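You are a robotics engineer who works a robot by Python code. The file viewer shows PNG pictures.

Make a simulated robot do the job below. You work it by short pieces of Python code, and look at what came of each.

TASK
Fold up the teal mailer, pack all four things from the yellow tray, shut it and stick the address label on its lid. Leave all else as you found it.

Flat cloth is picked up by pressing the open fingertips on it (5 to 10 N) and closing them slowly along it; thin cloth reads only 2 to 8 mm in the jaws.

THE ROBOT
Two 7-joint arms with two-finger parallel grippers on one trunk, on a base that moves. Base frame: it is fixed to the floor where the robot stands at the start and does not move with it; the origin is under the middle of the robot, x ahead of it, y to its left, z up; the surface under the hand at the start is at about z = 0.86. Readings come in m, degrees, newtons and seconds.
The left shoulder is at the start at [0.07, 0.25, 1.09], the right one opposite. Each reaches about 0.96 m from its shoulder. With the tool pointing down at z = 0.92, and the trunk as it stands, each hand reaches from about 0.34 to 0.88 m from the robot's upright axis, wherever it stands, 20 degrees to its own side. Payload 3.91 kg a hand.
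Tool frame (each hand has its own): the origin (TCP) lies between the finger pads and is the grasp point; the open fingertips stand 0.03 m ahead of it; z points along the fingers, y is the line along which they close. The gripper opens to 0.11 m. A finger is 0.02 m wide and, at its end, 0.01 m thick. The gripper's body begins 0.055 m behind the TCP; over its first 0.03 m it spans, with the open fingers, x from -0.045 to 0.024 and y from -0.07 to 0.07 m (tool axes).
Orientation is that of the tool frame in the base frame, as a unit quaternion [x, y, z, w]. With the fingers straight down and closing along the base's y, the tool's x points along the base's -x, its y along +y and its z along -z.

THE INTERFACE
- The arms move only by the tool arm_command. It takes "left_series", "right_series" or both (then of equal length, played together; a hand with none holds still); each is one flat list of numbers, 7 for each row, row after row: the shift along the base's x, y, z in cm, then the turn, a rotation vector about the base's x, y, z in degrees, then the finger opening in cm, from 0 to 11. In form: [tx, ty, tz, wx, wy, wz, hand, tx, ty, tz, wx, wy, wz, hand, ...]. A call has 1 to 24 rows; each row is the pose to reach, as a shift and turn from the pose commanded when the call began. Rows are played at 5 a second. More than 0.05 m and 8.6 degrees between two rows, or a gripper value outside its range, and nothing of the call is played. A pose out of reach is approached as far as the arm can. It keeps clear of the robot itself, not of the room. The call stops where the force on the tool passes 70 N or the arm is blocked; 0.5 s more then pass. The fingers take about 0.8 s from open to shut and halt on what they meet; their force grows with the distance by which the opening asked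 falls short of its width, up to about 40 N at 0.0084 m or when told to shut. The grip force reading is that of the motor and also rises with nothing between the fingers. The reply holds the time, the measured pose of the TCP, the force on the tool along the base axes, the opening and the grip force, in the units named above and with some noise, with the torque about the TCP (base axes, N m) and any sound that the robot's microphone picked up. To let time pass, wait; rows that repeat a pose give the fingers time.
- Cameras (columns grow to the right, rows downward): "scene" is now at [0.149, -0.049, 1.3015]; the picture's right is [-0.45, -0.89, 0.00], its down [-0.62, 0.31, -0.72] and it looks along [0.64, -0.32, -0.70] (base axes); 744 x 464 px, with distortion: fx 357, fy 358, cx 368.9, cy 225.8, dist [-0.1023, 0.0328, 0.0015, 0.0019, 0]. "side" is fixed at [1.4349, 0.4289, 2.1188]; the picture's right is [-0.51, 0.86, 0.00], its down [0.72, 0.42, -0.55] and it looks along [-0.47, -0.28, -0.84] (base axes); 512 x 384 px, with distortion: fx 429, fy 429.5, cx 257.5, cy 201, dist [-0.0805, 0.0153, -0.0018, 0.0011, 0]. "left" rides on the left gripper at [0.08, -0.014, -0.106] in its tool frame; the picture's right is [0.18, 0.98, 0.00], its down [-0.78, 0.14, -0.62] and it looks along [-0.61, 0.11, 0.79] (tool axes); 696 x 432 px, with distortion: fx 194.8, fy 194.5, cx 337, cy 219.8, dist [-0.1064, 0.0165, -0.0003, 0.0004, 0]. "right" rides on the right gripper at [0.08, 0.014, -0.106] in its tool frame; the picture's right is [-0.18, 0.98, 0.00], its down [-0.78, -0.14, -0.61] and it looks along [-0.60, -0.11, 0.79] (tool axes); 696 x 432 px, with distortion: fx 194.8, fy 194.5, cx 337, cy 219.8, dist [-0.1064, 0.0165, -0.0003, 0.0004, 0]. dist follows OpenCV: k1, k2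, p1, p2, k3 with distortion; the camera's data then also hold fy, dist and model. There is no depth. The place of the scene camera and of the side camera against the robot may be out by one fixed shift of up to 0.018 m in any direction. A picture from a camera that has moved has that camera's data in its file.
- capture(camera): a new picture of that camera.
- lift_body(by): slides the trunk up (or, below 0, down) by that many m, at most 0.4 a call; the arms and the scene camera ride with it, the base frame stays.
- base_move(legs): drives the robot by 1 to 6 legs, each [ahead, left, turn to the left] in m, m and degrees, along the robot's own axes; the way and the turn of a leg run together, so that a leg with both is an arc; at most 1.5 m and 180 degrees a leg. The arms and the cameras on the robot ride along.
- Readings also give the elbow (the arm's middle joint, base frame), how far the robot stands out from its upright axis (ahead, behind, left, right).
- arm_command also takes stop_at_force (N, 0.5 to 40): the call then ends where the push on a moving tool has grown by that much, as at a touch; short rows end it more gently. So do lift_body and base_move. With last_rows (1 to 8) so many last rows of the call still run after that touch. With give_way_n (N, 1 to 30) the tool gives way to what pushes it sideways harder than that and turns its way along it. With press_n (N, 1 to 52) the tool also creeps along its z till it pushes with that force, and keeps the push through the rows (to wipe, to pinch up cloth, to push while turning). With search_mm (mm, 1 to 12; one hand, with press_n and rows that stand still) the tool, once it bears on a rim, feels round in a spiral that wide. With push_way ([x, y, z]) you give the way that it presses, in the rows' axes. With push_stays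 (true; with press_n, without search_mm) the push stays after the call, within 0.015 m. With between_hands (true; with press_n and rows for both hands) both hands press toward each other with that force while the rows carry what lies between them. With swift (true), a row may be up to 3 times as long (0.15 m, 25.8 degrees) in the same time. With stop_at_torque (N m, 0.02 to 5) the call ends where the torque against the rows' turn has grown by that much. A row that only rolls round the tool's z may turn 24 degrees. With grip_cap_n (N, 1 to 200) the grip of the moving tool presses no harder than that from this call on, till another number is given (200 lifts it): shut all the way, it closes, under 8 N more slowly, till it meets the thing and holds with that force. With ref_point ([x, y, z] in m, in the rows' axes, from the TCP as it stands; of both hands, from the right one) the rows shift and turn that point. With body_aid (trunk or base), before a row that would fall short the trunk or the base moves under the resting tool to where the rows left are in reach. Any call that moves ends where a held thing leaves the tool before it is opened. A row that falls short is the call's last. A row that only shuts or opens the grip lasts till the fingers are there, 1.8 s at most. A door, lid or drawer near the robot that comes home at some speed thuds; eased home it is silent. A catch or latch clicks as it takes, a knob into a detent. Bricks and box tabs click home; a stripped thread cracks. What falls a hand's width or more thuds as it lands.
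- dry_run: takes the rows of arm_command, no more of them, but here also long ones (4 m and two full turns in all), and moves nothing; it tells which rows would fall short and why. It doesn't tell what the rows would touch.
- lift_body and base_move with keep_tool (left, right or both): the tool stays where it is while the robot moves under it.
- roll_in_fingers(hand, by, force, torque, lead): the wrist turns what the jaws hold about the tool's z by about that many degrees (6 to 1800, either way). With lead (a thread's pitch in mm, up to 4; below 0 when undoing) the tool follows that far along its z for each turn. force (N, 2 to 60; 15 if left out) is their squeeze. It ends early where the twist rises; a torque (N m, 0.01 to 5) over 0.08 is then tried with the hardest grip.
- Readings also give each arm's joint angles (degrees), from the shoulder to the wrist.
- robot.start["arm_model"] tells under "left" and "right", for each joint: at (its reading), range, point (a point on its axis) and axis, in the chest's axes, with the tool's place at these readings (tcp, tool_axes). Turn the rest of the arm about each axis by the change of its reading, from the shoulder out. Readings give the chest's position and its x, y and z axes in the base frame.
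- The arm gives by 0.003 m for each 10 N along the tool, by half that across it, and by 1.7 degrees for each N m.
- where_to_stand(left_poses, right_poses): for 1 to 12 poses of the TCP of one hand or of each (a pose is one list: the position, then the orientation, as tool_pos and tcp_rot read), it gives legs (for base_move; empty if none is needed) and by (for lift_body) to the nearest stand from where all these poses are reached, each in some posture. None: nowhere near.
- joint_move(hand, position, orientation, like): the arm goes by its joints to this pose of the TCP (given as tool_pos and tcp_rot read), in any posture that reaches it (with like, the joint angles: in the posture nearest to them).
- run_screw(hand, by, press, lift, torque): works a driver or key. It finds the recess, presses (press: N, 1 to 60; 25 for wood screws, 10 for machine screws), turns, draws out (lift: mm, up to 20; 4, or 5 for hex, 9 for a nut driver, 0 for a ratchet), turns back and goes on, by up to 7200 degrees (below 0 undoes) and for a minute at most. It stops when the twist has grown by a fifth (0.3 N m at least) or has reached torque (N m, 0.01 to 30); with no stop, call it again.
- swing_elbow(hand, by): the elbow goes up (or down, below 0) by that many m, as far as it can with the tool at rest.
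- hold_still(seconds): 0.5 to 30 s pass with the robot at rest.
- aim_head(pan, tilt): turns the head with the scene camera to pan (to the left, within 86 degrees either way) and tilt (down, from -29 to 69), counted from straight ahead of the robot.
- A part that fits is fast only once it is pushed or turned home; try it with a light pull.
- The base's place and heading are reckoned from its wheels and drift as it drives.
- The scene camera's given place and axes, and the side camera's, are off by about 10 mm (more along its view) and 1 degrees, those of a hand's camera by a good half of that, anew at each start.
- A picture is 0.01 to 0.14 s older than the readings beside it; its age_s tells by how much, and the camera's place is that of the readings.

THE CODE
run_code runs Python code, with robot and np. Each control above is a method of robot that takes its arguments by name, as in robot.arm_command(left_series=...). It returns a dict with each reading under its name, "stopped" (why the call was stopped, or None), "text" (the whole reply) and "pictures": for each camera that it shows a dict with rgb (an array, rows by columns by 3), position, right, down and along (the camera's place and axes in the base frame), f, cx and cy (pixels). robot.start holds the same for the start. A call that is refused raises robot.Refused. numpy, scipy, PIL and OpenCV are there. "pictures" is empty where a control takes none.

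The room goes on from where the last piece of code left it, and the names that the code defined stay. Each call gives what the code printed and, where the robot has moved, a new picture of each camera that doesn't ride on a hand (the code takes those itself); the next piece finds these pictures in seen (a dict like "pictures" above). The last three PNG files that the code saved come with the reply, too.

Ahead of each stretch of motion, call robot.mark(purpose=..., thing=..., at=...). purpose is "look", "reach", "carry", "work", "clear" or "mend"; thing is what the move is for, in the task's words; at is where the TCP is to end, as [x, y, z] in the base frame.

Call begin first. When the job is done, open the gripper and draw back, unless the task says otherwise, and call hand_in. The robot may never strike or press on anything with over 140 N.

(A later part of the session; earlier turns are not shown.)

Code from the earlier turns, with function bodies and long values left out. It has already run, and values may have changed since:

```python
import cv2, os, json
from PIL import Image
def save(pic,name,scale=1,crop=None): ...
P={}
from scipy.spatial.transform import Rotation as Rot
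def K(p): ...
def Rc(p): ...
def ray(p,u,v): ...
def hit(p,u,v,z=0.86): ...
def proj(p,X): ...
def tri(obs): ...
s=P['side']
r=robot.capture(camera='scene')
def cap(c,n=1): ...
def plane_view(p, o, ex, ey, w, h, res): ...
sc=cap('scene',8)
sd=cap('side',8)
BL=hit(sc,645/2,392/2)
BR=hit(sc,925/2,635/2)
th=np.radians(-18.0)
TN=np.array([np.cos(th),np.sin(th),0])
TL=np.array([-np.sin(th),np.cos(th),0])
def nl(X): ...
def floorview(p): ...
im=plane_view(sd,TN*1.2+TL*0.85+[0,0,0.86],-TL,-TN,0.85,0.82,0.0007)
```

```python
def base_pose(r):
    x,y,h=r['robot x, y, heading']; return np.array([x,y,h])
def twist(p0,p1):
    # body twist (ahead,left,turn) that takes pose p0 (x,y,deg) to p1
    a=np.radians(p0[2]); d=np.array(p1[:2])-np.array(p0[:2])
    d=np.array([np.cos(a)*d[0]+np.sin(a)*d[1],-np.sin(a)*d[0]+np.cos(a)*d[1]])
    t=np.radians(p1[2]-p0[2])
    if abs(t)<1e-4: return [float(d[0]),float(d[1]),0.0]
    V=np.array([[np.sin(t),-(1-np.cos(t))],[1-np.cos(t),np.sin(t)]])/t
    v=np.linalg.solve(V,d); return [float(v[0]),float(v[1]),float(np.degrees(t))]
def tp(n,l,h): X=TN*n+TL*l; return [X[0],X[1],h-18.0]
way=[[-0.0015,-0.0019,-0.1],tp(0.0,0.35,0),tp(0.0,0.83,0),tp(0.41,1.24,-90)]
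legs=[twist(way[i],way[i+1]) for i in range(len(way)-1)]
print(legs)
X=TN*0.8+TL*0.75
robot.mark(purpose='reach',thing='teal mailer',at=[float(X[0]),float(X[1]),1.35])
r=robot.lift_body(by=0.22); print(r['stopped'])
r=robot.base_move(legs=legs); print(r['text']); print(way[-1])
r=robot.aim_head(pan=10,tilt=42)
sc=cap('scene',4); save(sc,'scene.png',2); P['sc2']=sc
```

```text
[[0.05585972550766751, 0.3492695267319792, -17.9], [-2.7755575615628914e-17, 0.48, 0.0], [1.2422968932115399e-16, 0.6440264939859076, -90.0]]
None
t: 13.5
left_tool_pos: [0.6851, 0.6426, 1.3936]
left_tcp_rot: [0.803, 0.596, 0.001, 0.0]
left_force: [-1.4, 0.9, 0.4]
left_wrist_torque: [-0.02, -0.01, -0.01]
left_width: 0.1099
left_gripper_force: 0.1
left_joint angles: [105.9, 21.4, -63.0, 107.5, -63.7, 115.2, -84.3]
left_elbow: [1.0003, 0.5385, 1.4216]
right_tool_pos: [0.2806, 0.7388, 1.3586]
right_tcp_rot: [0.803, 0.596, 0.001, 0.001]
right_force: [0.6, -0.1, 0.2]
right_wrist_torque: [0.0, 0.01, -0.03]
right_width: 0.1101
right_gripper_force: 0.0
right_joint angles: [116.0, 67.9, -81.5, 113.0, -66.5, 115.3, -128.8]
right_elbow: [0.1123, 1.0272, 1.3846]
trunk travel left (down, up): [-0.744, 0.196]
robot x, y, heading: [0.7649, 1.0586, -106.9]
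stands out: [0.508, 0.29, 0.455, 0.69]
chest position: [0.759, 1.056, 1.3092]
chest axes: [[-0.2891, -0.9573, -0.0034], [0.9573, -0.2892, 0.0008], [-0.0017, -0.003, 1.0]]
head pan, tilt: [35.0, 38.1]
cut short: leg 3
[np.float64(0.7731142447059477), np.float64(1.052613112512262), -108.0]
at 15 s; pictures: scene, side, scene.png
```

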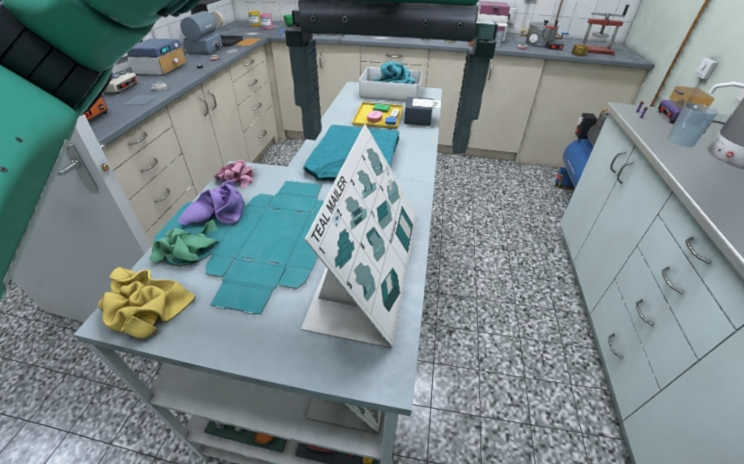

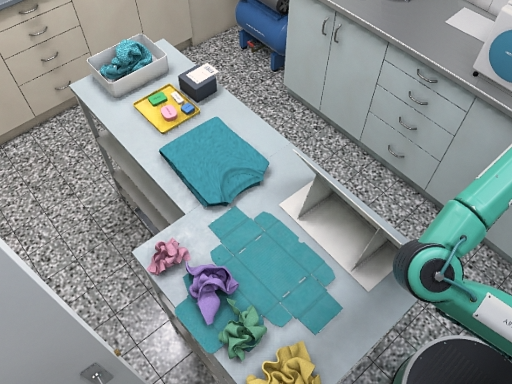

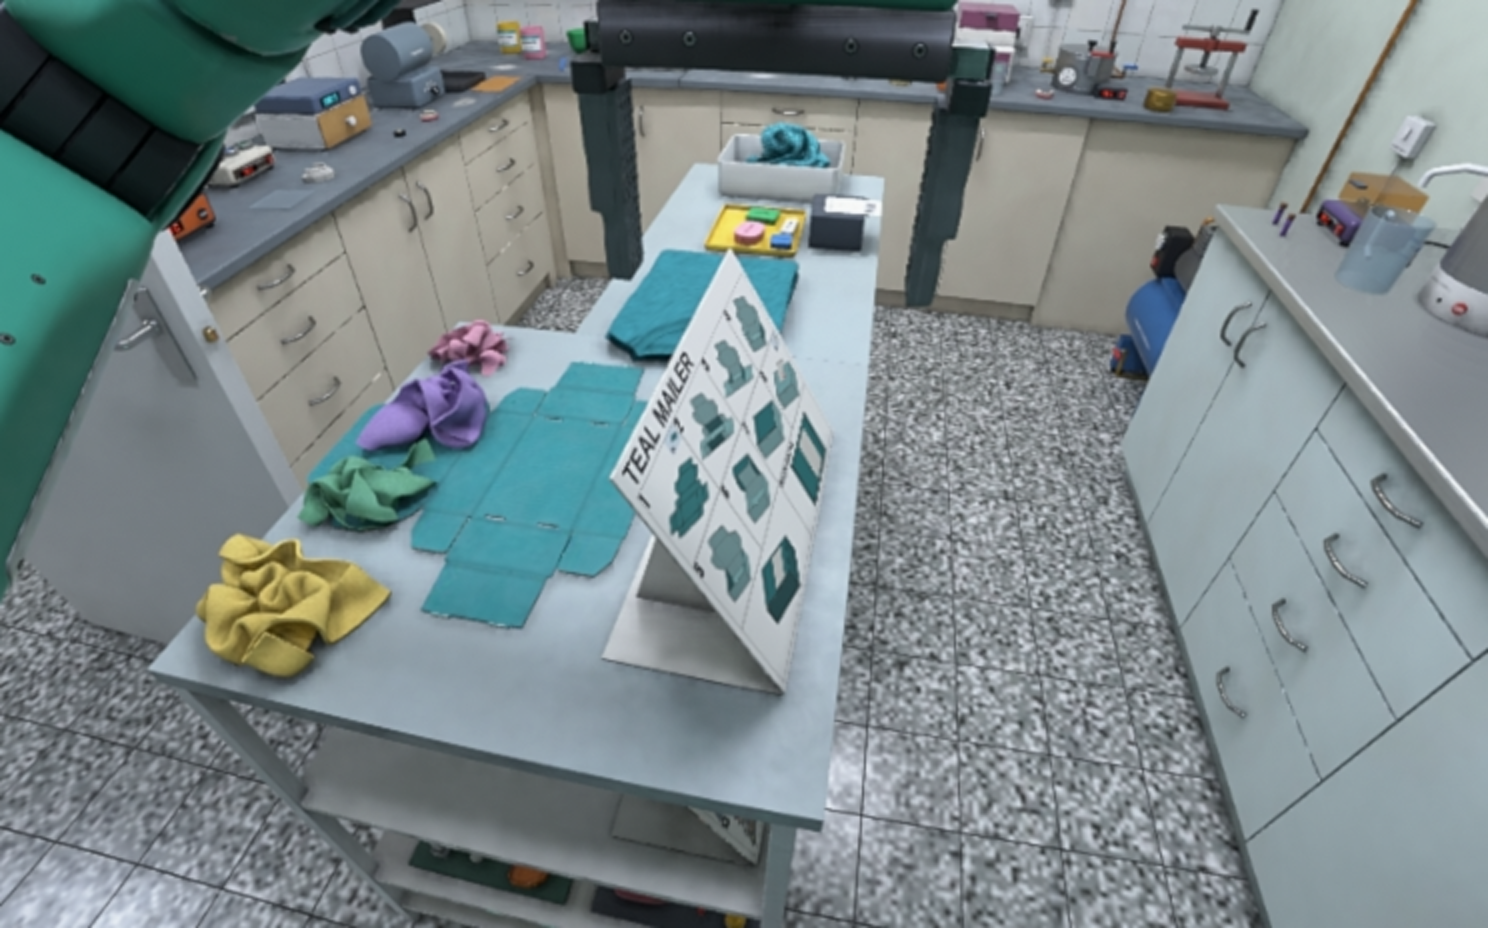

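```python
sc=cap('scene',8); P['sc2']=sc
save(sc,'a.png',6,crop=(130,155,345,330))
print('door latch',nl(tri([(sc,211/2,333/2),(sd,352/3,1057/3)])[0]),tri([(sc,211/2,333/2),(sd,352/3,1057/3)])[1])
for n,(u,v) in dict(c1=(150,670),c2=(823,820),footL=(603,657),footR=(783,691),doorbase=(80,625),doorbase2=(20,560)).items():
    print(n,nl(hit(sc,u/2,v/2,0.86 if not n.startswith('door') else 0)))
im=plane_view(sc,TN*1.2+TL*0.85+[0,0,0.86],-TL,-TN,0.85,0.82,0.0007)
Image.fromarray(im).save('c.png')
pr=cap('right',3);pl=cap('left',3)
Image.fromarray(np.vstack([cv2.resize(pl['rgb'],None,fx=1.6,fy=1.6),cv2.resize(pr['rgb'],None,fx=1.6,fy=1.6)])).save('b.png')
```

```text
door latch [1.3251 0.4111 1.0009] [0.001093990444159862, 0.0010939904441600707]
c1 [1.1245 0.8346 0.86  ]
c2 [0.3904 0.8305 0.86  ]
footL [0.6383 0.7089 0.86  ]
footR [0.4451 0.7102 0.86  ]
doorbase [2.3442 0.4442 0.    ]
doorbase2 [2.7291 0.2983 0.    ]
at 15 s; pictures: a.png, c.png, b.png
```

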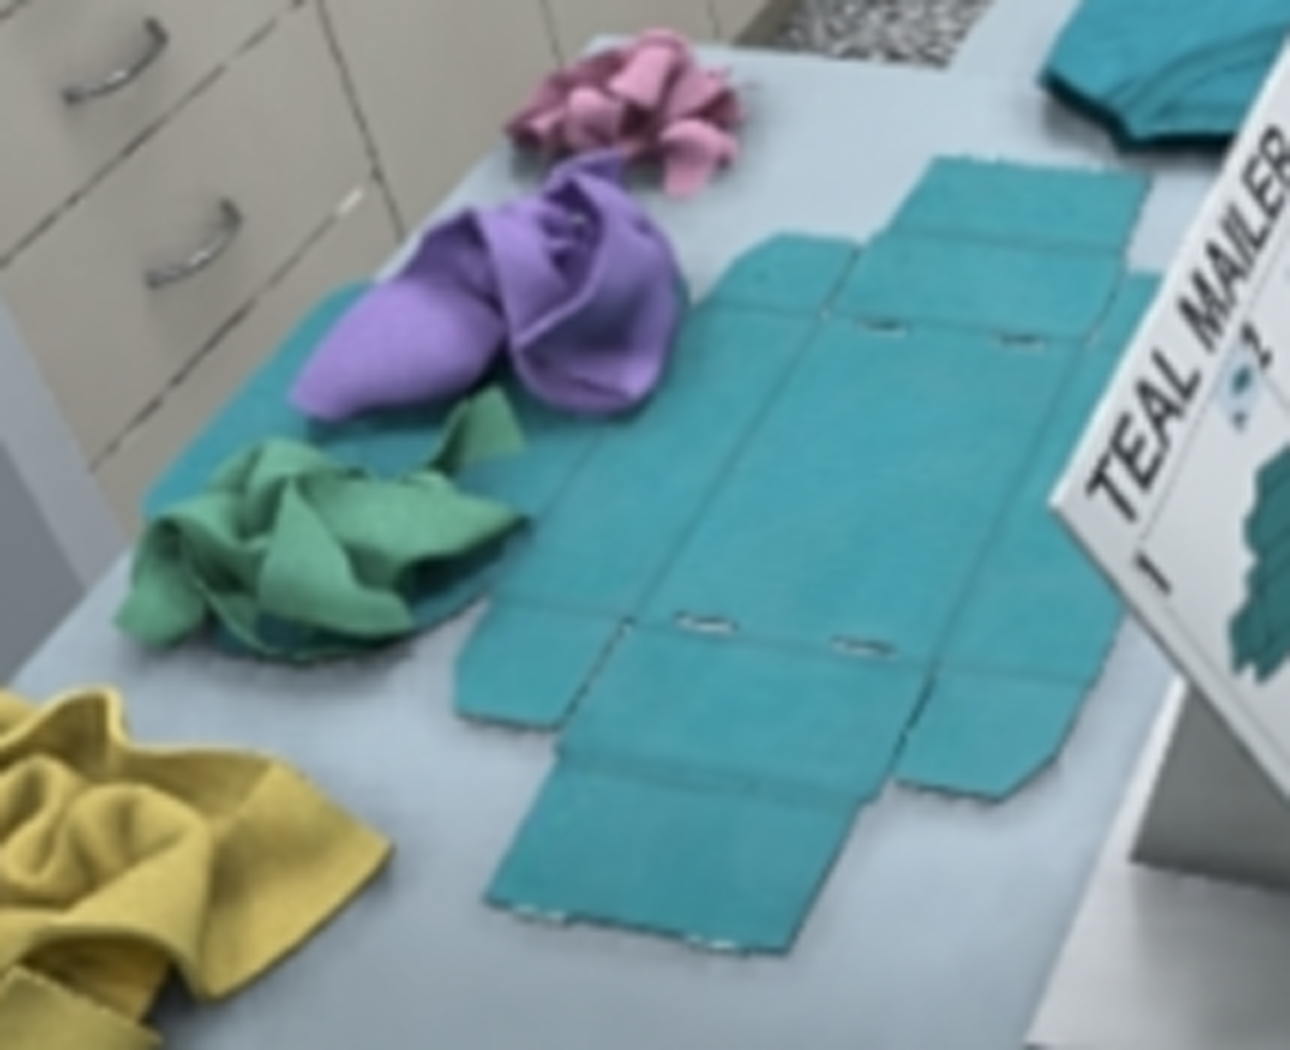

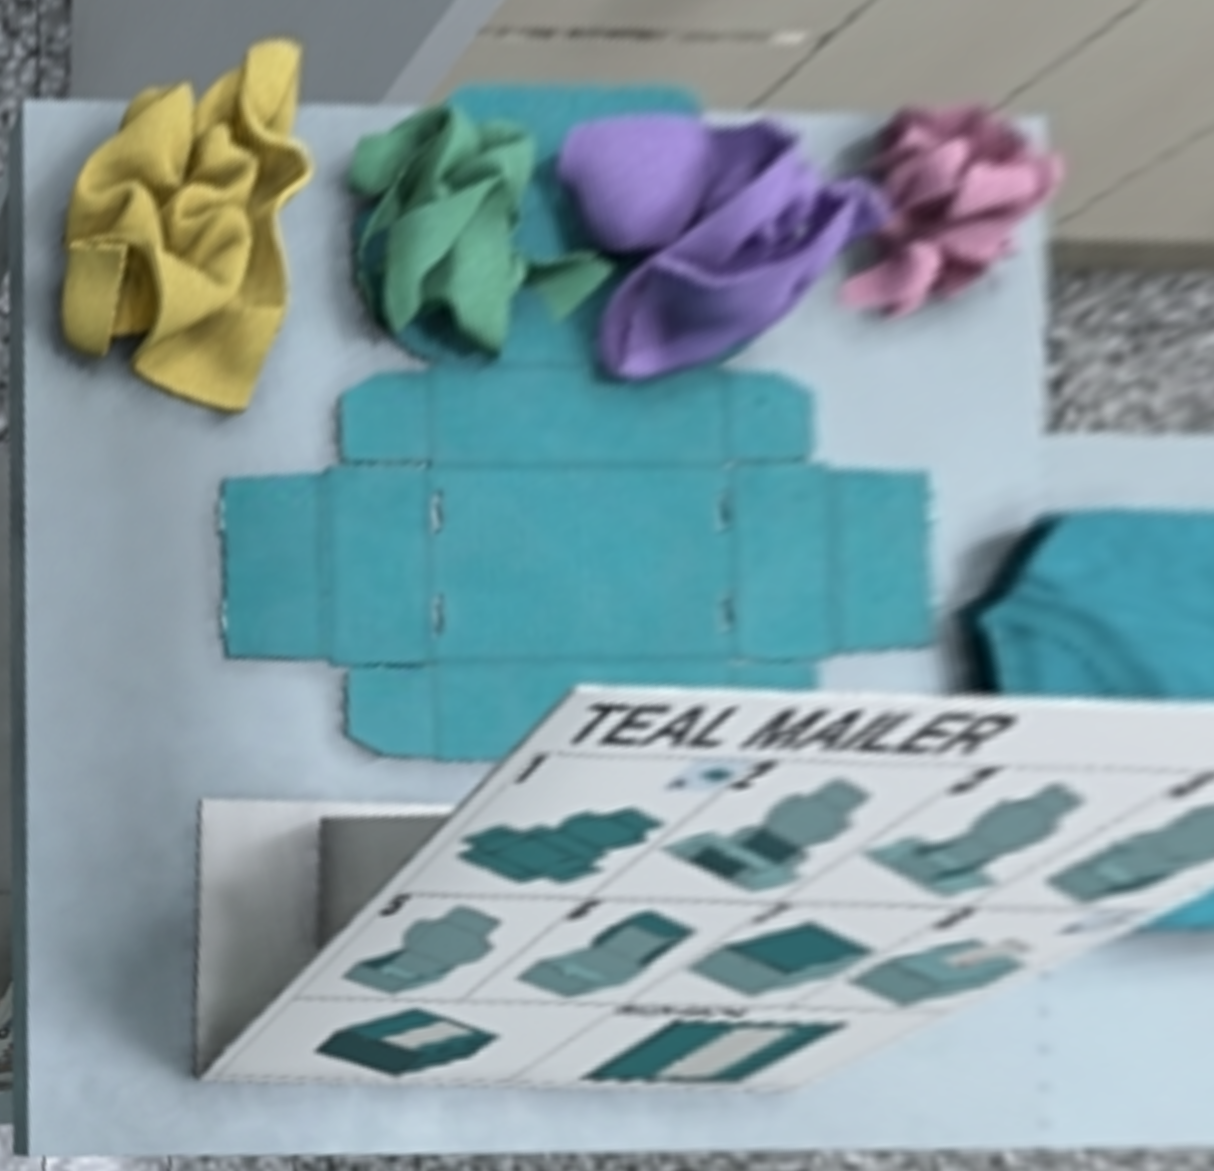

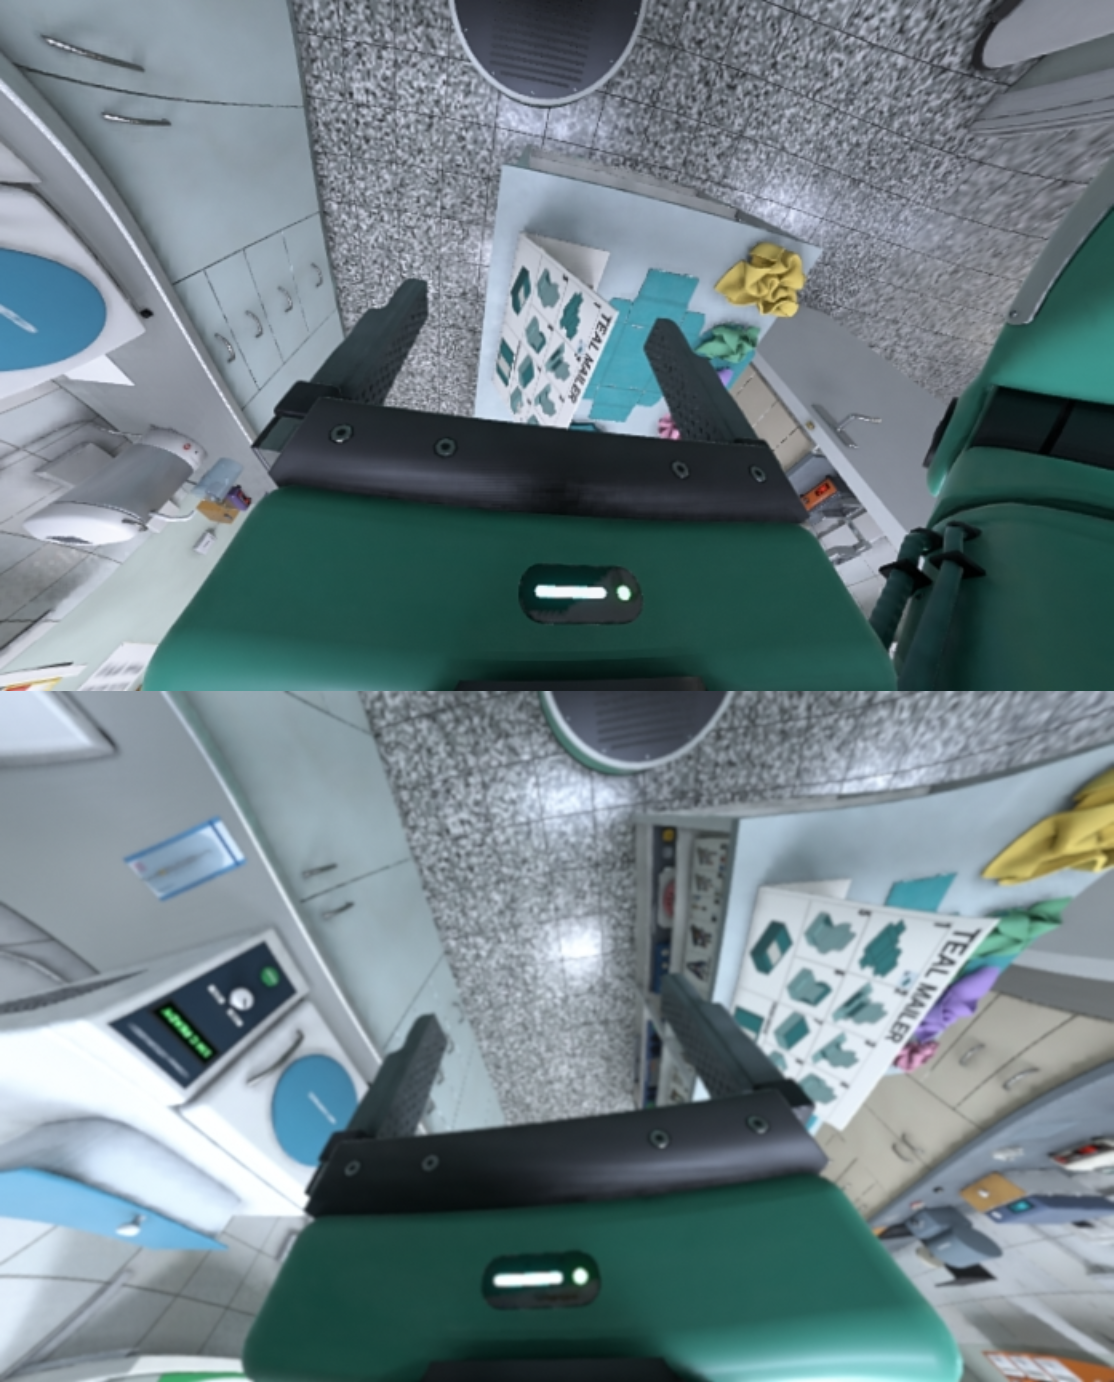

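```python
cur=np.array([0.7649,1.0586,-106.9])
way=[cur,tp(0.75,1.20,-90),tp(0.90,1.15,-90)]
legs=[twist(way[i],way[i+1]) for i in range(2)]
print(legs)
r=robot.base_move(legs=legs); print(r['stopped']); print(r['text']); print(way[-1])
r=robot.aim_head(pan=0,tilt=50); R=r
sc=cap('scene',6); save(sc,'scene.png',2); P['sc3']=sc
pl=cap('left',3);save(pl,'l.png',2)
```

```text
[[0.046510718339601714, 0.34923725746105677, -1.0999999999999943], [0.05000000000000006, 0.14999999999999997, 0.0]]
None
t: 18.7
left_tool_pos: [1.1211, 0.4015, 1.3945]
left_tcp_rot: [0.808, 0.589, 0.001, 0.0]
left_force: [0.1, -0.8, 0.0]
left_wrist_torque: [0.01, 0.01, 0.05]
left_width: 0.1099
left_gripper_force: 0.1
left_joint angles: [105.9, 21.4, -63.0, 107.6, -63.7, 115.2, -84.3]
left_elbow: [1.4324, 0.2913, 1.4204]
right_tool_pos: [0.7181, 0.5055, 1.3596]
right_tcp_rot: [0.808, 0.589, 0.001, 0.0]
right_force: [-0.1, 0.4, 0.7]
right_wrist_torque: [0.02, 0.0, 0.01]
right_width: 0.1101
right_gripper_force: 0.1
right_joint angles: [116.0, 67.9, -81.5, 113.0, -66.5, 115.3, -128.8]
right_elbow: [0.5553, 0.796, 1.384]
trunk travel left (down, up): [-0.744, 0.196]
robot x, y, heading: [1.2047, 0.8156, -108.0]
stands out: [0.508, 0.29, 0.456, 0.69]
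chest position: [1.2034, 0.8149, 1.3077]
chest axes: [[-0.3076, -0.9515, -0.0036], [0.9515, -0.3076, 0.0007], [-0.0017, -0.0032, 1.0]]
head pan, tilt: [10.0, 42.0]
[np.float64(1.2113204081968276), np.float64(0.8155996988019737), -108.0]
at 20 s; pictures: scene, side, scene.png, l.png
```

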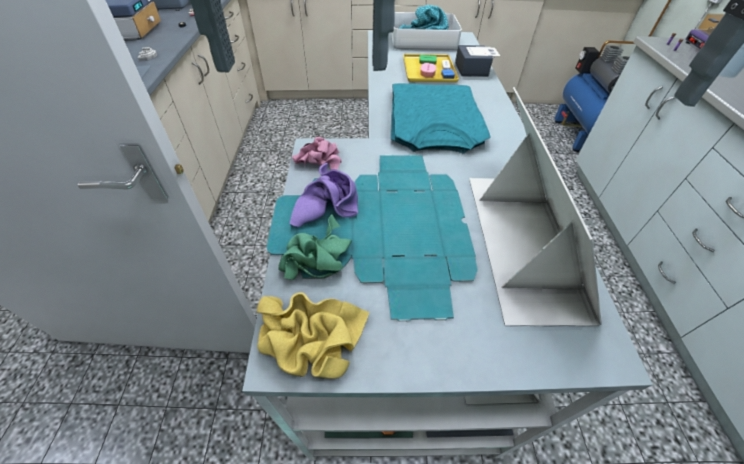

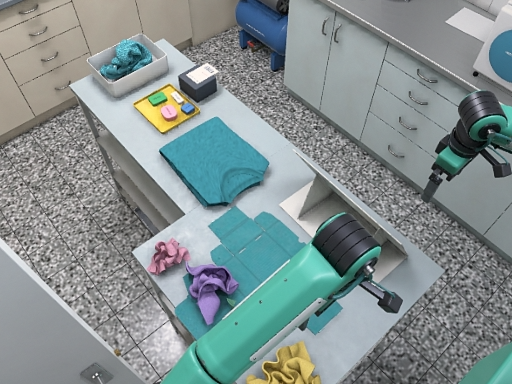

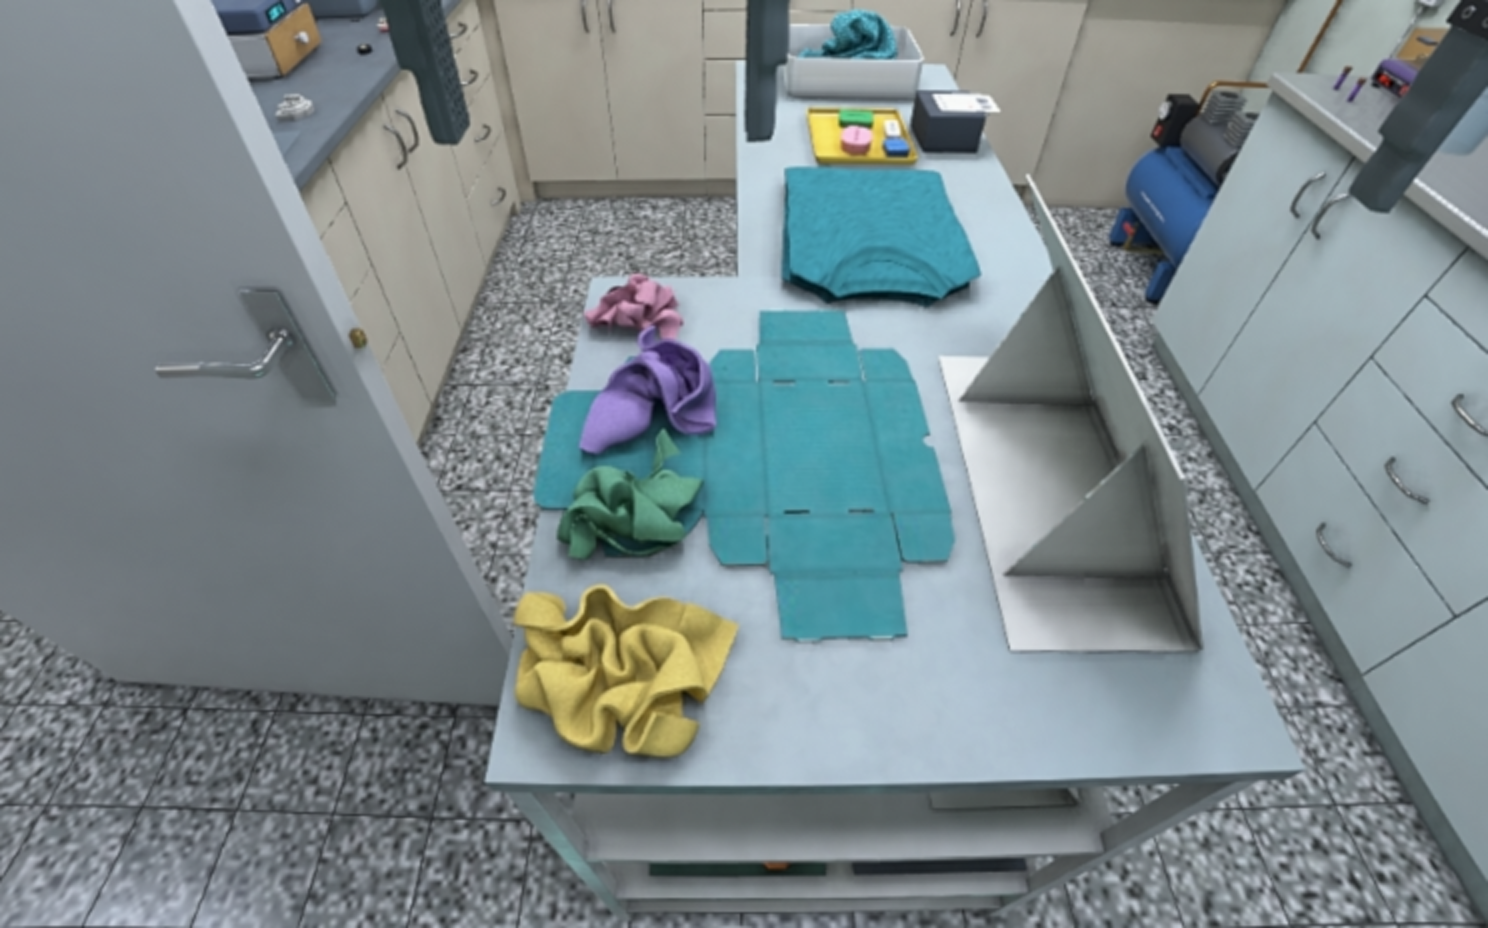

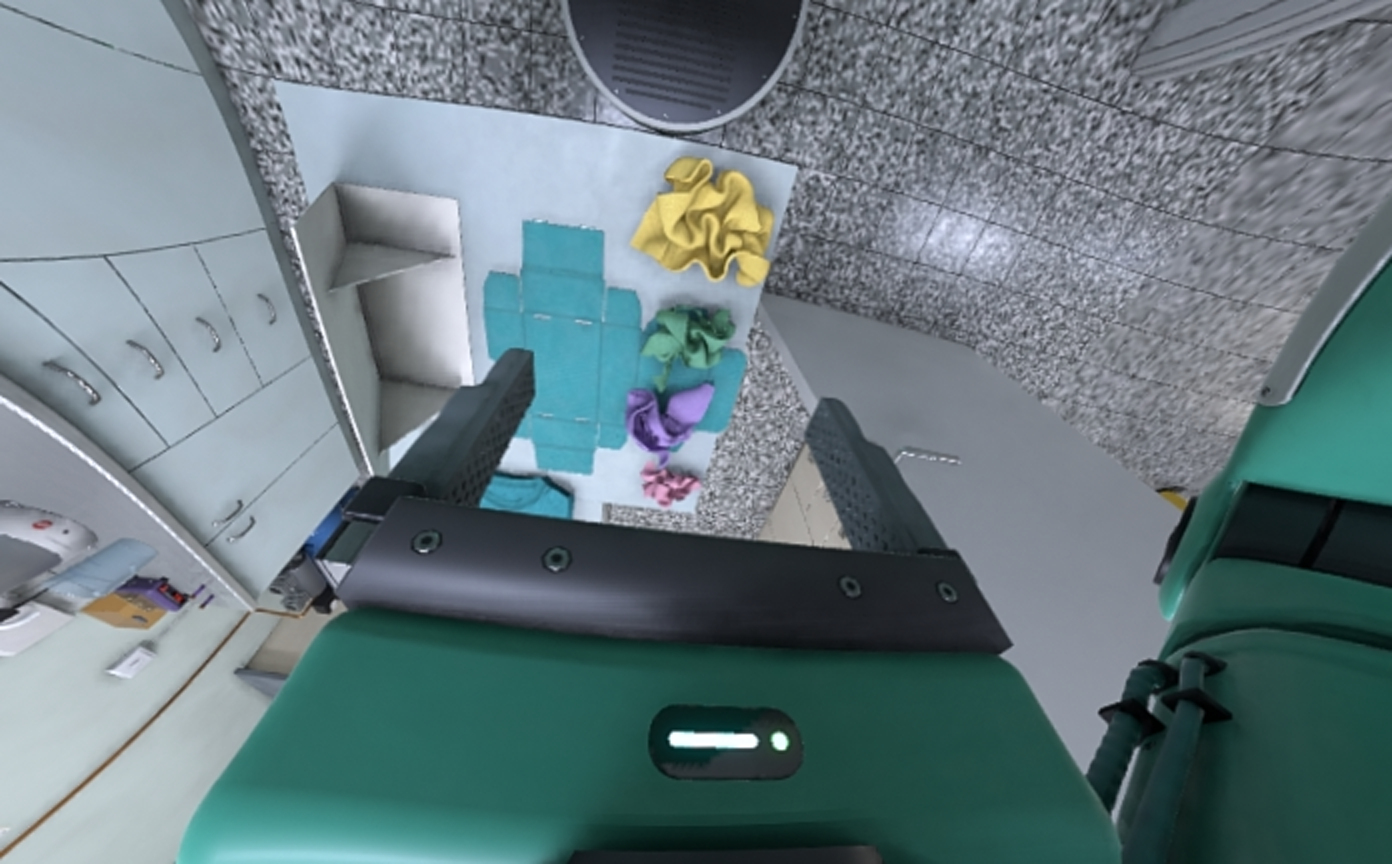

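```python
from scipy.optimize import least_squares
from scipy.spatial.transform import Slerp
WO=np.array([1.2047,0.8156,0.]); WR=Rot.from_euler('z',-108,degrees=True).as_matrix()
def toW(X): return (np.array(X)-WO)@WR
def toB(X): return np.array(X)@WR.T+WO
def camW(p):
    q=dict(p); q['position']=toW(p['position'])
    for k in ['right','down','along']: q[k]=np.array(p[k])@WR
    return q
def capW(c,n=3): return camW(cap(c,n))
def poseW(r,h): return toW(r[h+'_tool_pos']), WR.T@Rot.from_quat(r[h+'_tcp_rot']).as_matrix()
def forceW(r,h): return np.array(r[h+'_force'])@WR
def torqueW(r,h): return np.array(r[h+'_wrist_torque'])@WR
AM=robot.start['arm_model']
def chestW(r): return toW(r['chest position']), WR.T@np.array(r['chest axes']).T
def fk(h,q,ch):
    m=AM[h]; Rm=np.eye(3); t=np.zeros(3); pts=[]
    for i in range(7):
        p=np.array(m['point'][i]); ax=np.array(m['axis'][i]); ax=ax/np.linalg.norm(ax)
        pts.append(Rm@p+t)
        Ri=Rot.from_rotvec(ax*np.radians(q[i]-m['at'][i])).as_matrix()
        t=t+Rm@(p-Ri@p); Rm=Rm@Ri
    tcp=Rm@np.array(m['tcp'])+t; A=Rm@np.array(m['tool_axes']).T
    cp,cR=ch
    return np.array(pts)@cR.T+cp, cR@tcp+cp, cR@A
for h in ['left','right']:
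    pts,tcp,A=fk(h,R[h+'_joint angles'],chestW(R)); print(pts,tcp,A,poseW(R,h),toW(R[h+'_elbow']),sep='\n')
ZT=0.86
def topview(p,x0=0.25,x1=1.05,y0=-0.35,y1=0.35,res=0.0007,z=None,grid=0.05):
    z=ZT if z is None else z
    im=plane_view(p,[x1,y1,z],[0,-1,0],[-1,0,0],y1-y0,x1-x0,res).copy()
    if grid:
        for x in np.arange(np.ceil(x0/grid)*grid,x1,grid):
            v=int(round((x1-x)/res)); cv2.line(im,(0,v),(12,v),(255,0,0),1); cv2.putText(im,'%.2f'%x,(14,v+4),0,0.4,(255,0,0),1)
            for y in np.arange(np.ceil(y0/grid)*grid,y1,grid):
                cv2.circle(im,(int(round((y1-y)/res)),v),1,(255,0,0),-1)
        for y in np.arange(np.ceil(y0/grid)*grid,y1,grid):
            u=int(round((y1-y)/res)); cv2.putText(im,'%.2f'%y,(u-14,12),0,0.4,(255,0,0),1)
    return im
scw=camW(sc); plw=camW(pl)
Image.fromarray(np.hstack([topview(scw,res=0.0008),topview(plw,res=0.0008)])).save('a.png')
```

```text
[[0.0686 0.1735 1.3094]
 [0.0685 0.2491 1.3094]
 [0.1758 0.2932 1.34  ]
 [0.4301 0.3797 1.4218]
 [0.4377 0.2749 1.4801]
 [0.4155 0.0483 1.5869]
 [0.4155 0.0483 1.5319]]
[0.4157 0.0485 1.3969]
[[-1.     -0.002   0.0011]
 [-0.002   1.      0.0013]
 [-0.0011  0.0013 -1.    ]]
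(array([0.419 , 0.0468, 1.3949]), array([[-1.    , -0.0032, -0.0016],
       [-0.0032,  1.    ,  0.0012],
       [ 0.0016,  0.0012, -1.    ]]))
[0.4283 0.3786 1.4204]
[[ 0.069  -0.1752  1.3095]
 [ 0.0691 -0.2508  1.3095]
 [ 0.1099 -0.3619  1.3292]
 [ 0.22   -0.6137  1.3861]
 [ 0.2992 -0.5444  1.444 ]
 [ 0.4415 -0.3669  1.5516]
 [ 0.4414 -0.367   1.4966]]
[ 0.4415 -0.367   1.3616]
[[-1.     -0.0014  0.0002]
 [-0.0014  1.     -0.0001]
 [-0.0002 -0.0001 -1.    ]]
(array([ 0.4451, -0.3676,  1.3596]), array([[-1.    , -0.0032, -0.0016],
       [-0.0032,  1.    ,  0.0012],
       [ 0.0016,  0.0012, -1.    ]]))
[ 0.2183 -0.6137  1.3839]
at 20 s; pictures: a.png
```

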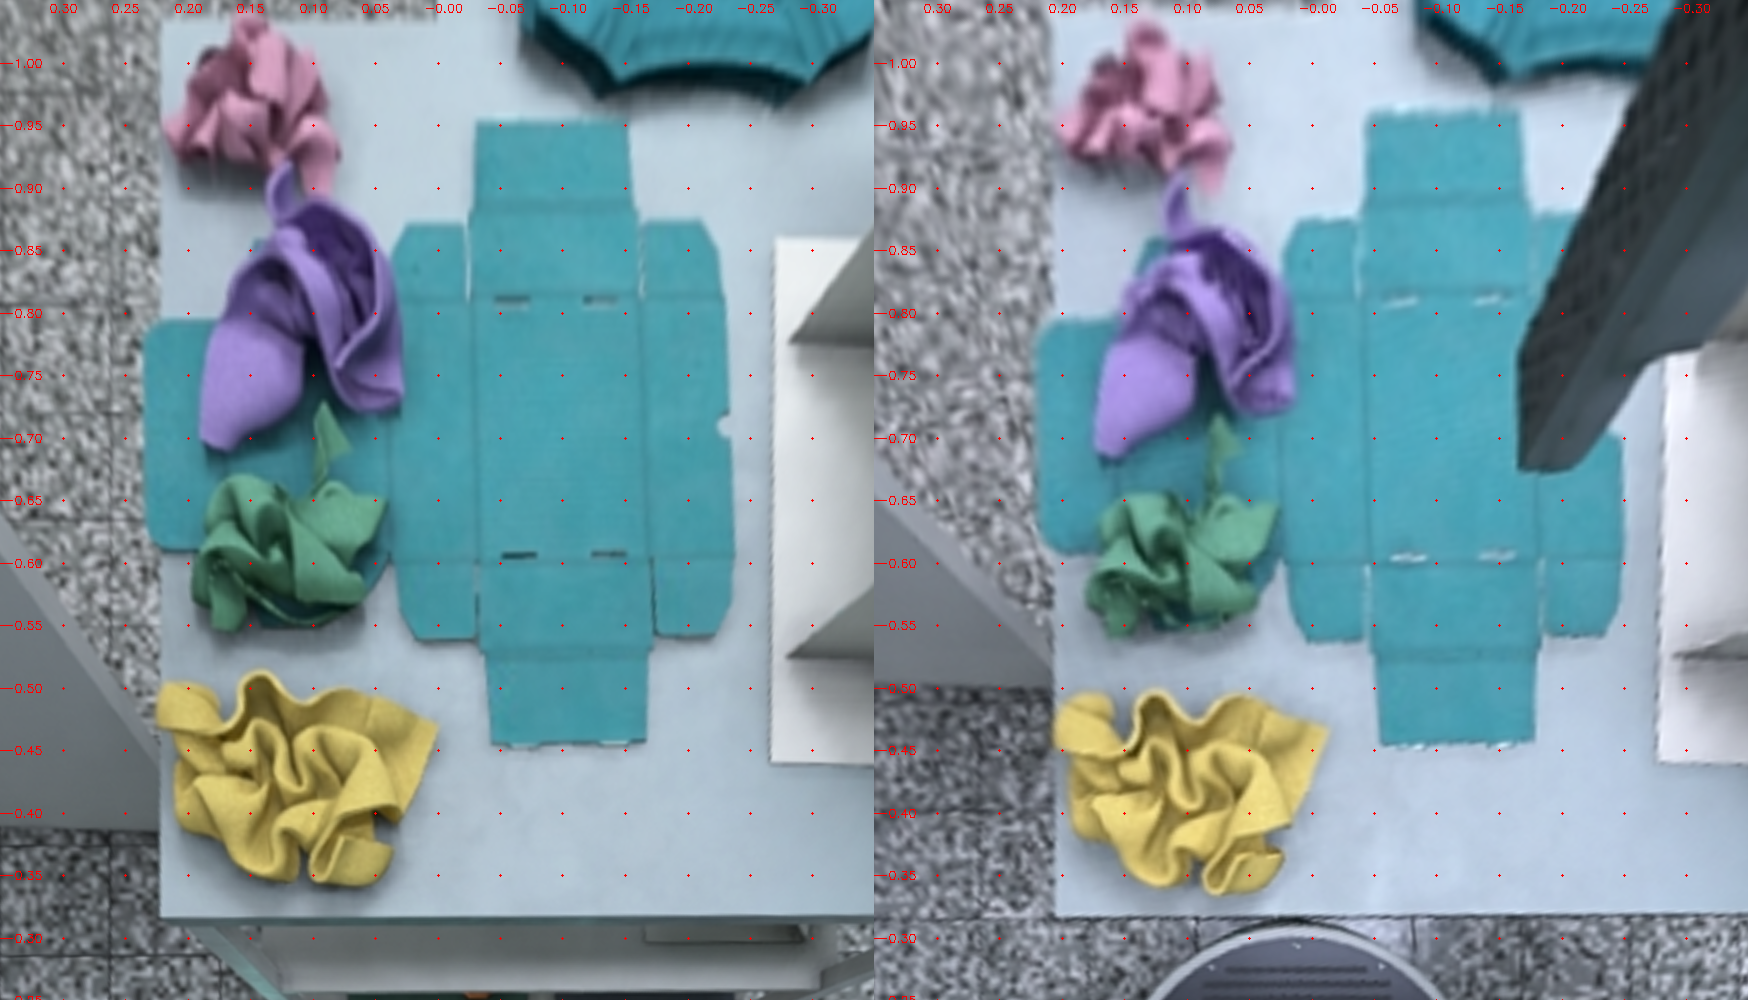

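```python
R0=np.diag([-1.,1,-1])
def rv(x,y,z): return Rot.from_rotvec(np.radians([x,y,z])).as_matrix()
def tool(yaw=0,fwd=0,left=0):
    # yaw about vertical first; then fingers lean so that they point ahead by fwd deg / to the left by left deg
    return rv(left,-fwd,0)@rv(0,0,yaw)@R0
CMD={}; GR={'left':0.11,'right':0.11}
def sync(r,hands=('left','right')):
    for h in hands: CMD[h]=poseW(r,h)
sync(R)
def ang(A,B): return np.degrees(Rot.from_matrix(B@A.T).magnitude())
def interp(start,wps,step=0.04,astep=7.5,n=None,ease=True):
    # wps: list of (pos,R,grip); returns list of rows
    pts=[start]+[(np.array(w[0],float),w[1],w[2]) for w in wps]
    L=[max(np.linalg.norm(b[0]-a[0])/step,ang(a[1],b[1])/astep,1e-3) for a,b in zip(pts[:-1],pts[1:])]
    S=np.r_[0,np.cumsum(L)]
    if n is None: n=int(np.ceil(S[-1]))+(1 if (ease and S[-1]>2) else 0)
    n=max(n,1)
    w=np.ones(n)
    if ease and n>=4 and n-1>=S[-1]: w[0]=w[-1]=0.5
    ss=np.cumsum(w)/w.sum()*S[-1]
    out=[]
    for s in ss:
        i=min(np.searchsorted(S,s-1e-9)-1,len(L)-1); i=max(i,0); f=min(max((s-S[i])/L[i],0),1)
        a,b=pts[i],pts[i+1]
        Rm=Rot.from_rotvec(Rot.from_matrix(b[1]@a[1].T).as_rotvec()*f).as_matrix()@a[1]
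        out.append((a[0]+(b[0]-a[0])*f,Rm,a[2]+(b[2]-a[2])*f))
    return out
def series(h,rows):
    p0,A0=CMD[h]; s=[]
    for p,A,g in rows:
        s+=list((np.array(p)-p0)@WR.T*100)+list(np.degrees(Rot.from_matrix(A@A0.T).as_rotvec())@WR.T)+[float(np.clip(g*100,0,11))]
    return [float(x) for x in s]
def show(r,hands=('left','right')):
    print('t',r['t'],'stopped:',r['stopped'])
    for h in hands:
        p,A=poseW(r,h)
        print(' ',h,'tcp',p,'tip',p+0.03*A[:,2],'z',A[:,2].round(2),'F',forceW(r,h).round(1),'T',torqueW(r,h).round(2),'w',r[h+'_width'],'gf',r[h+'_gripper_force'],'\n     elbow',toW(r[h+'_elbow']).round(2),r[h+'_joint angles'])
    known=('t:','left_','right_','trunk','robot x','stands','chest','head')
    for l in r['text'].split('\n'):
        if not l.startswith(known): print('  >>',l)
LOG=[]
def play(left=None,right=None,quiet=False,**kw):
    global R
    rows={h:x for h,x in (('left',left),('right',right)) if x}
    N=max(len(x) for x in rows.values())
    for h in rows: rows[h]=list(rows[h])+[rows[h][-1]]*(N-len(rows[h]))
    if 'push_way' in kw: kw['push_way']=[float(x) for x in np.array(kw['push_way'])@WR.T]
    nch=int(np.ceil(N/24)); per=int(np.ceil(N/nch))
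    for i in range(0,N,per):
        a={h+'_series':series(h,rows[h][i:i+per]) for h in rows}
        r=robot.arm_command(**a,**kw); R=r; LOG.append(r)
        for h in rows:
            last=rows[h][min(i+per,N)-1]; GR[h]=last[2]
            pm,Am=poseW(r,h)
            if r['stopped'] or 'press_n' in kw or 'give_way_n' in kw or np.linalg.norm(pm-last[0])>0.012: CMD[h]=(pm,Am)
            else: CMD[h]=(np.array(last[0],float),last[1])
        if r['stopped']: break
    if not quiet: show(r,tuple(rows))
    return r
def cur(h): return (CMD[h][0].copy(),CMD[h][1].copy(),GR[h])
def path(h,wps,**kw): return interp(cur(h),wps,**kw)
def go(left=None,right=None,step=0.04,astep=7.5,**kw):
    w={h:x for h,x in (('left',left),('right',right)) if x}
    n=max(len(path(h,w[h],step=step,astep=astep)) for h in w)
    return play(**{h:path(h,w[h],step=step,astep=astep,n=n) for h in w},**kw)
def dry(left=None,right=None):
    a={h+'_series':series(h,x) for h,x in (('left',left),('right',right)) if x}
    r=robot.dry_run(**a); print(r['text']); return r
def mark(purpose,thing,at): robot.mark(purpose=purpose,thing=thing,at=[float(x) for x in toB(at)])
def T(tip,A,g): return (np.array(tip,float)-0.03*A[:,2],A,g)   # pose from fingertip point
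A=tool(0)
dry(left=[T([0.61,0.11,0.96],A,0.09)])
mark('reach','green cloth on the mailer lid',[0.61,0.11,0.90])
r=go(left=[T([0.61,0.11,0.97],A,0.09)])
pl=capW('left',4); save(pl,'l.png',2); P['l1']=pl
```

```text
every row is in reach
t 23.5 stopped: None
  left tcp [0.6091 0.1139 0.9997] tip [0.6092 0.1138 0.9697] z [ 0. -0. -1.] F [ 0.5 -0.2  0.5] T [-0.02 -0.02  0.01] w 0.0905 gf 0.0 
     elbow [0.42 0.43 1.26] [82.3, 29.4, -96.6, 91.4, -97.2, 79.6, -117.1]
  >> left joints allow a turn about the tool's z of: [50.0, -290.0]
at 24 s; pictures: scene, side, l.png
```

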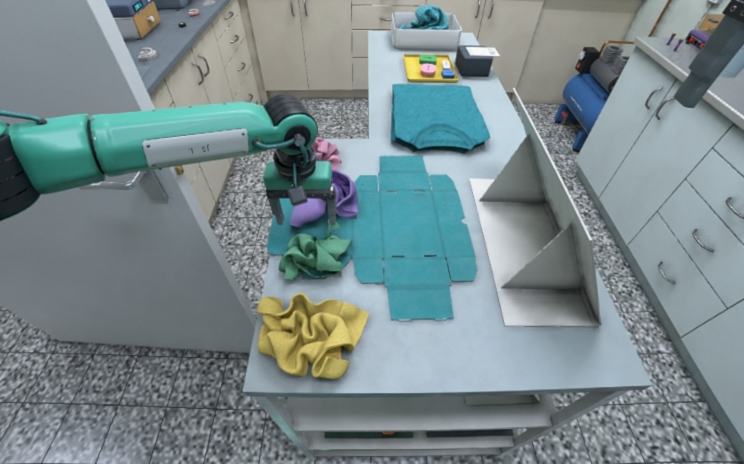

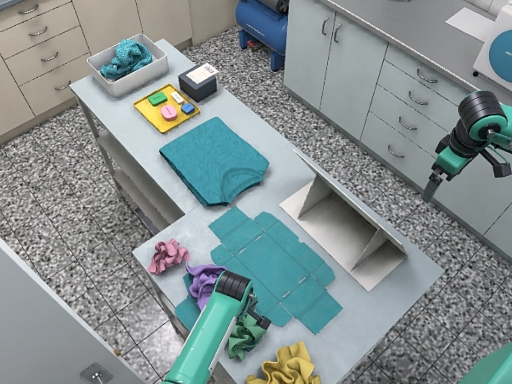

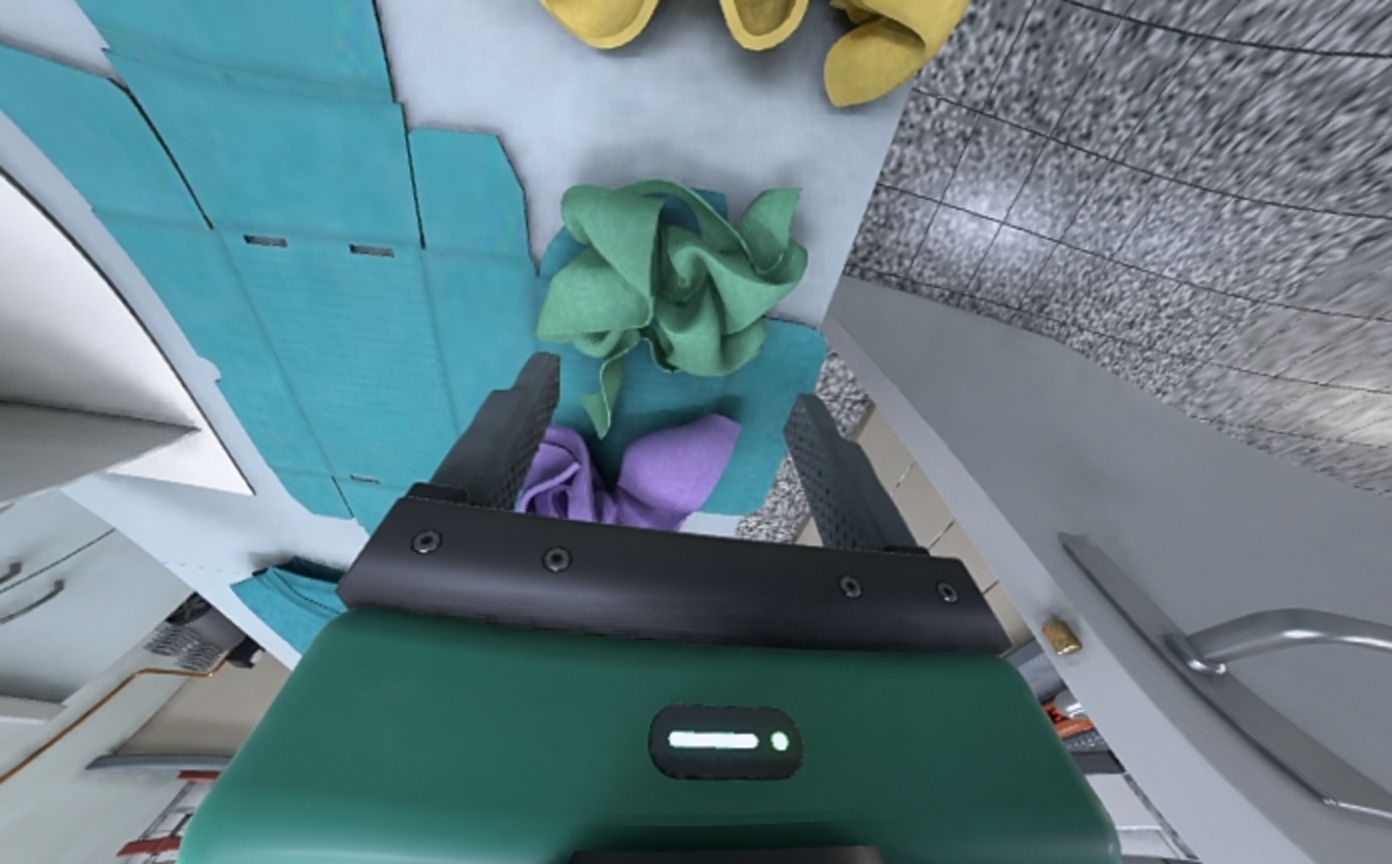

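```python
Image.fromarray(topview(pl,x0=0.42,x1=0.85,y0=-0.28,y1=0.25,res=0.0004)).save('a.png')
r=go(left=[T([0.60,0.107,0.93],A,0.09)])
r=go(left=[T([0.60,0.107,0.855],A,0.09)],step=0.008,stop_at_force=3)
pl=capW('left',4); save(pl,'l.png',2); P['l2']=pl
```

```text
t 24.4 stopped: None
  left tcp [0.599  0.1098 0.9594] tip [0.599  0.1097 0.9294] z [ 0. -0. -1.] F [-0.7 -0.1  0.5] T [ 0.    0.03 -0.03] w 0.0905 gf 0.0 
     elbow [0.42 0.42 1.24] [79.1, 28.8, -98.2, 91.1, -100.2, 76.7, -116.0]
  >> left joints allow a turn about the tool's z of: [50.0, -290.0]
t 27.4 stopped: stopped in row 9 (left hand): the force on the tool changed by as much as was asked; the commanded pose now lies on the row's line, as far along as the tool got
  left tcp [0.6    0.1086 0.9095] tip [0.5998 0.1088 0.8795] z [-0.01  0.01 -1.  ] F [-0.6  0.2  0.2] T [-0.01  0.01  0.01] w 0.0896 gf 0.8 
     elbow [0.42 0.41 1.21] [75.2, 27.0, -99.9, 86.9, -102.8, 73.3, -117.1]
  >> left joints allow a turn about the tool's z of: [50.0, -320.0]
  >> stopped in row 9 (left hand): the force on the tool changed by as much as was asked; the commanded pose now lies on the row's line, as far along as the tool got
at 28 s; pictures: scene, side, a.png, l.png
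```

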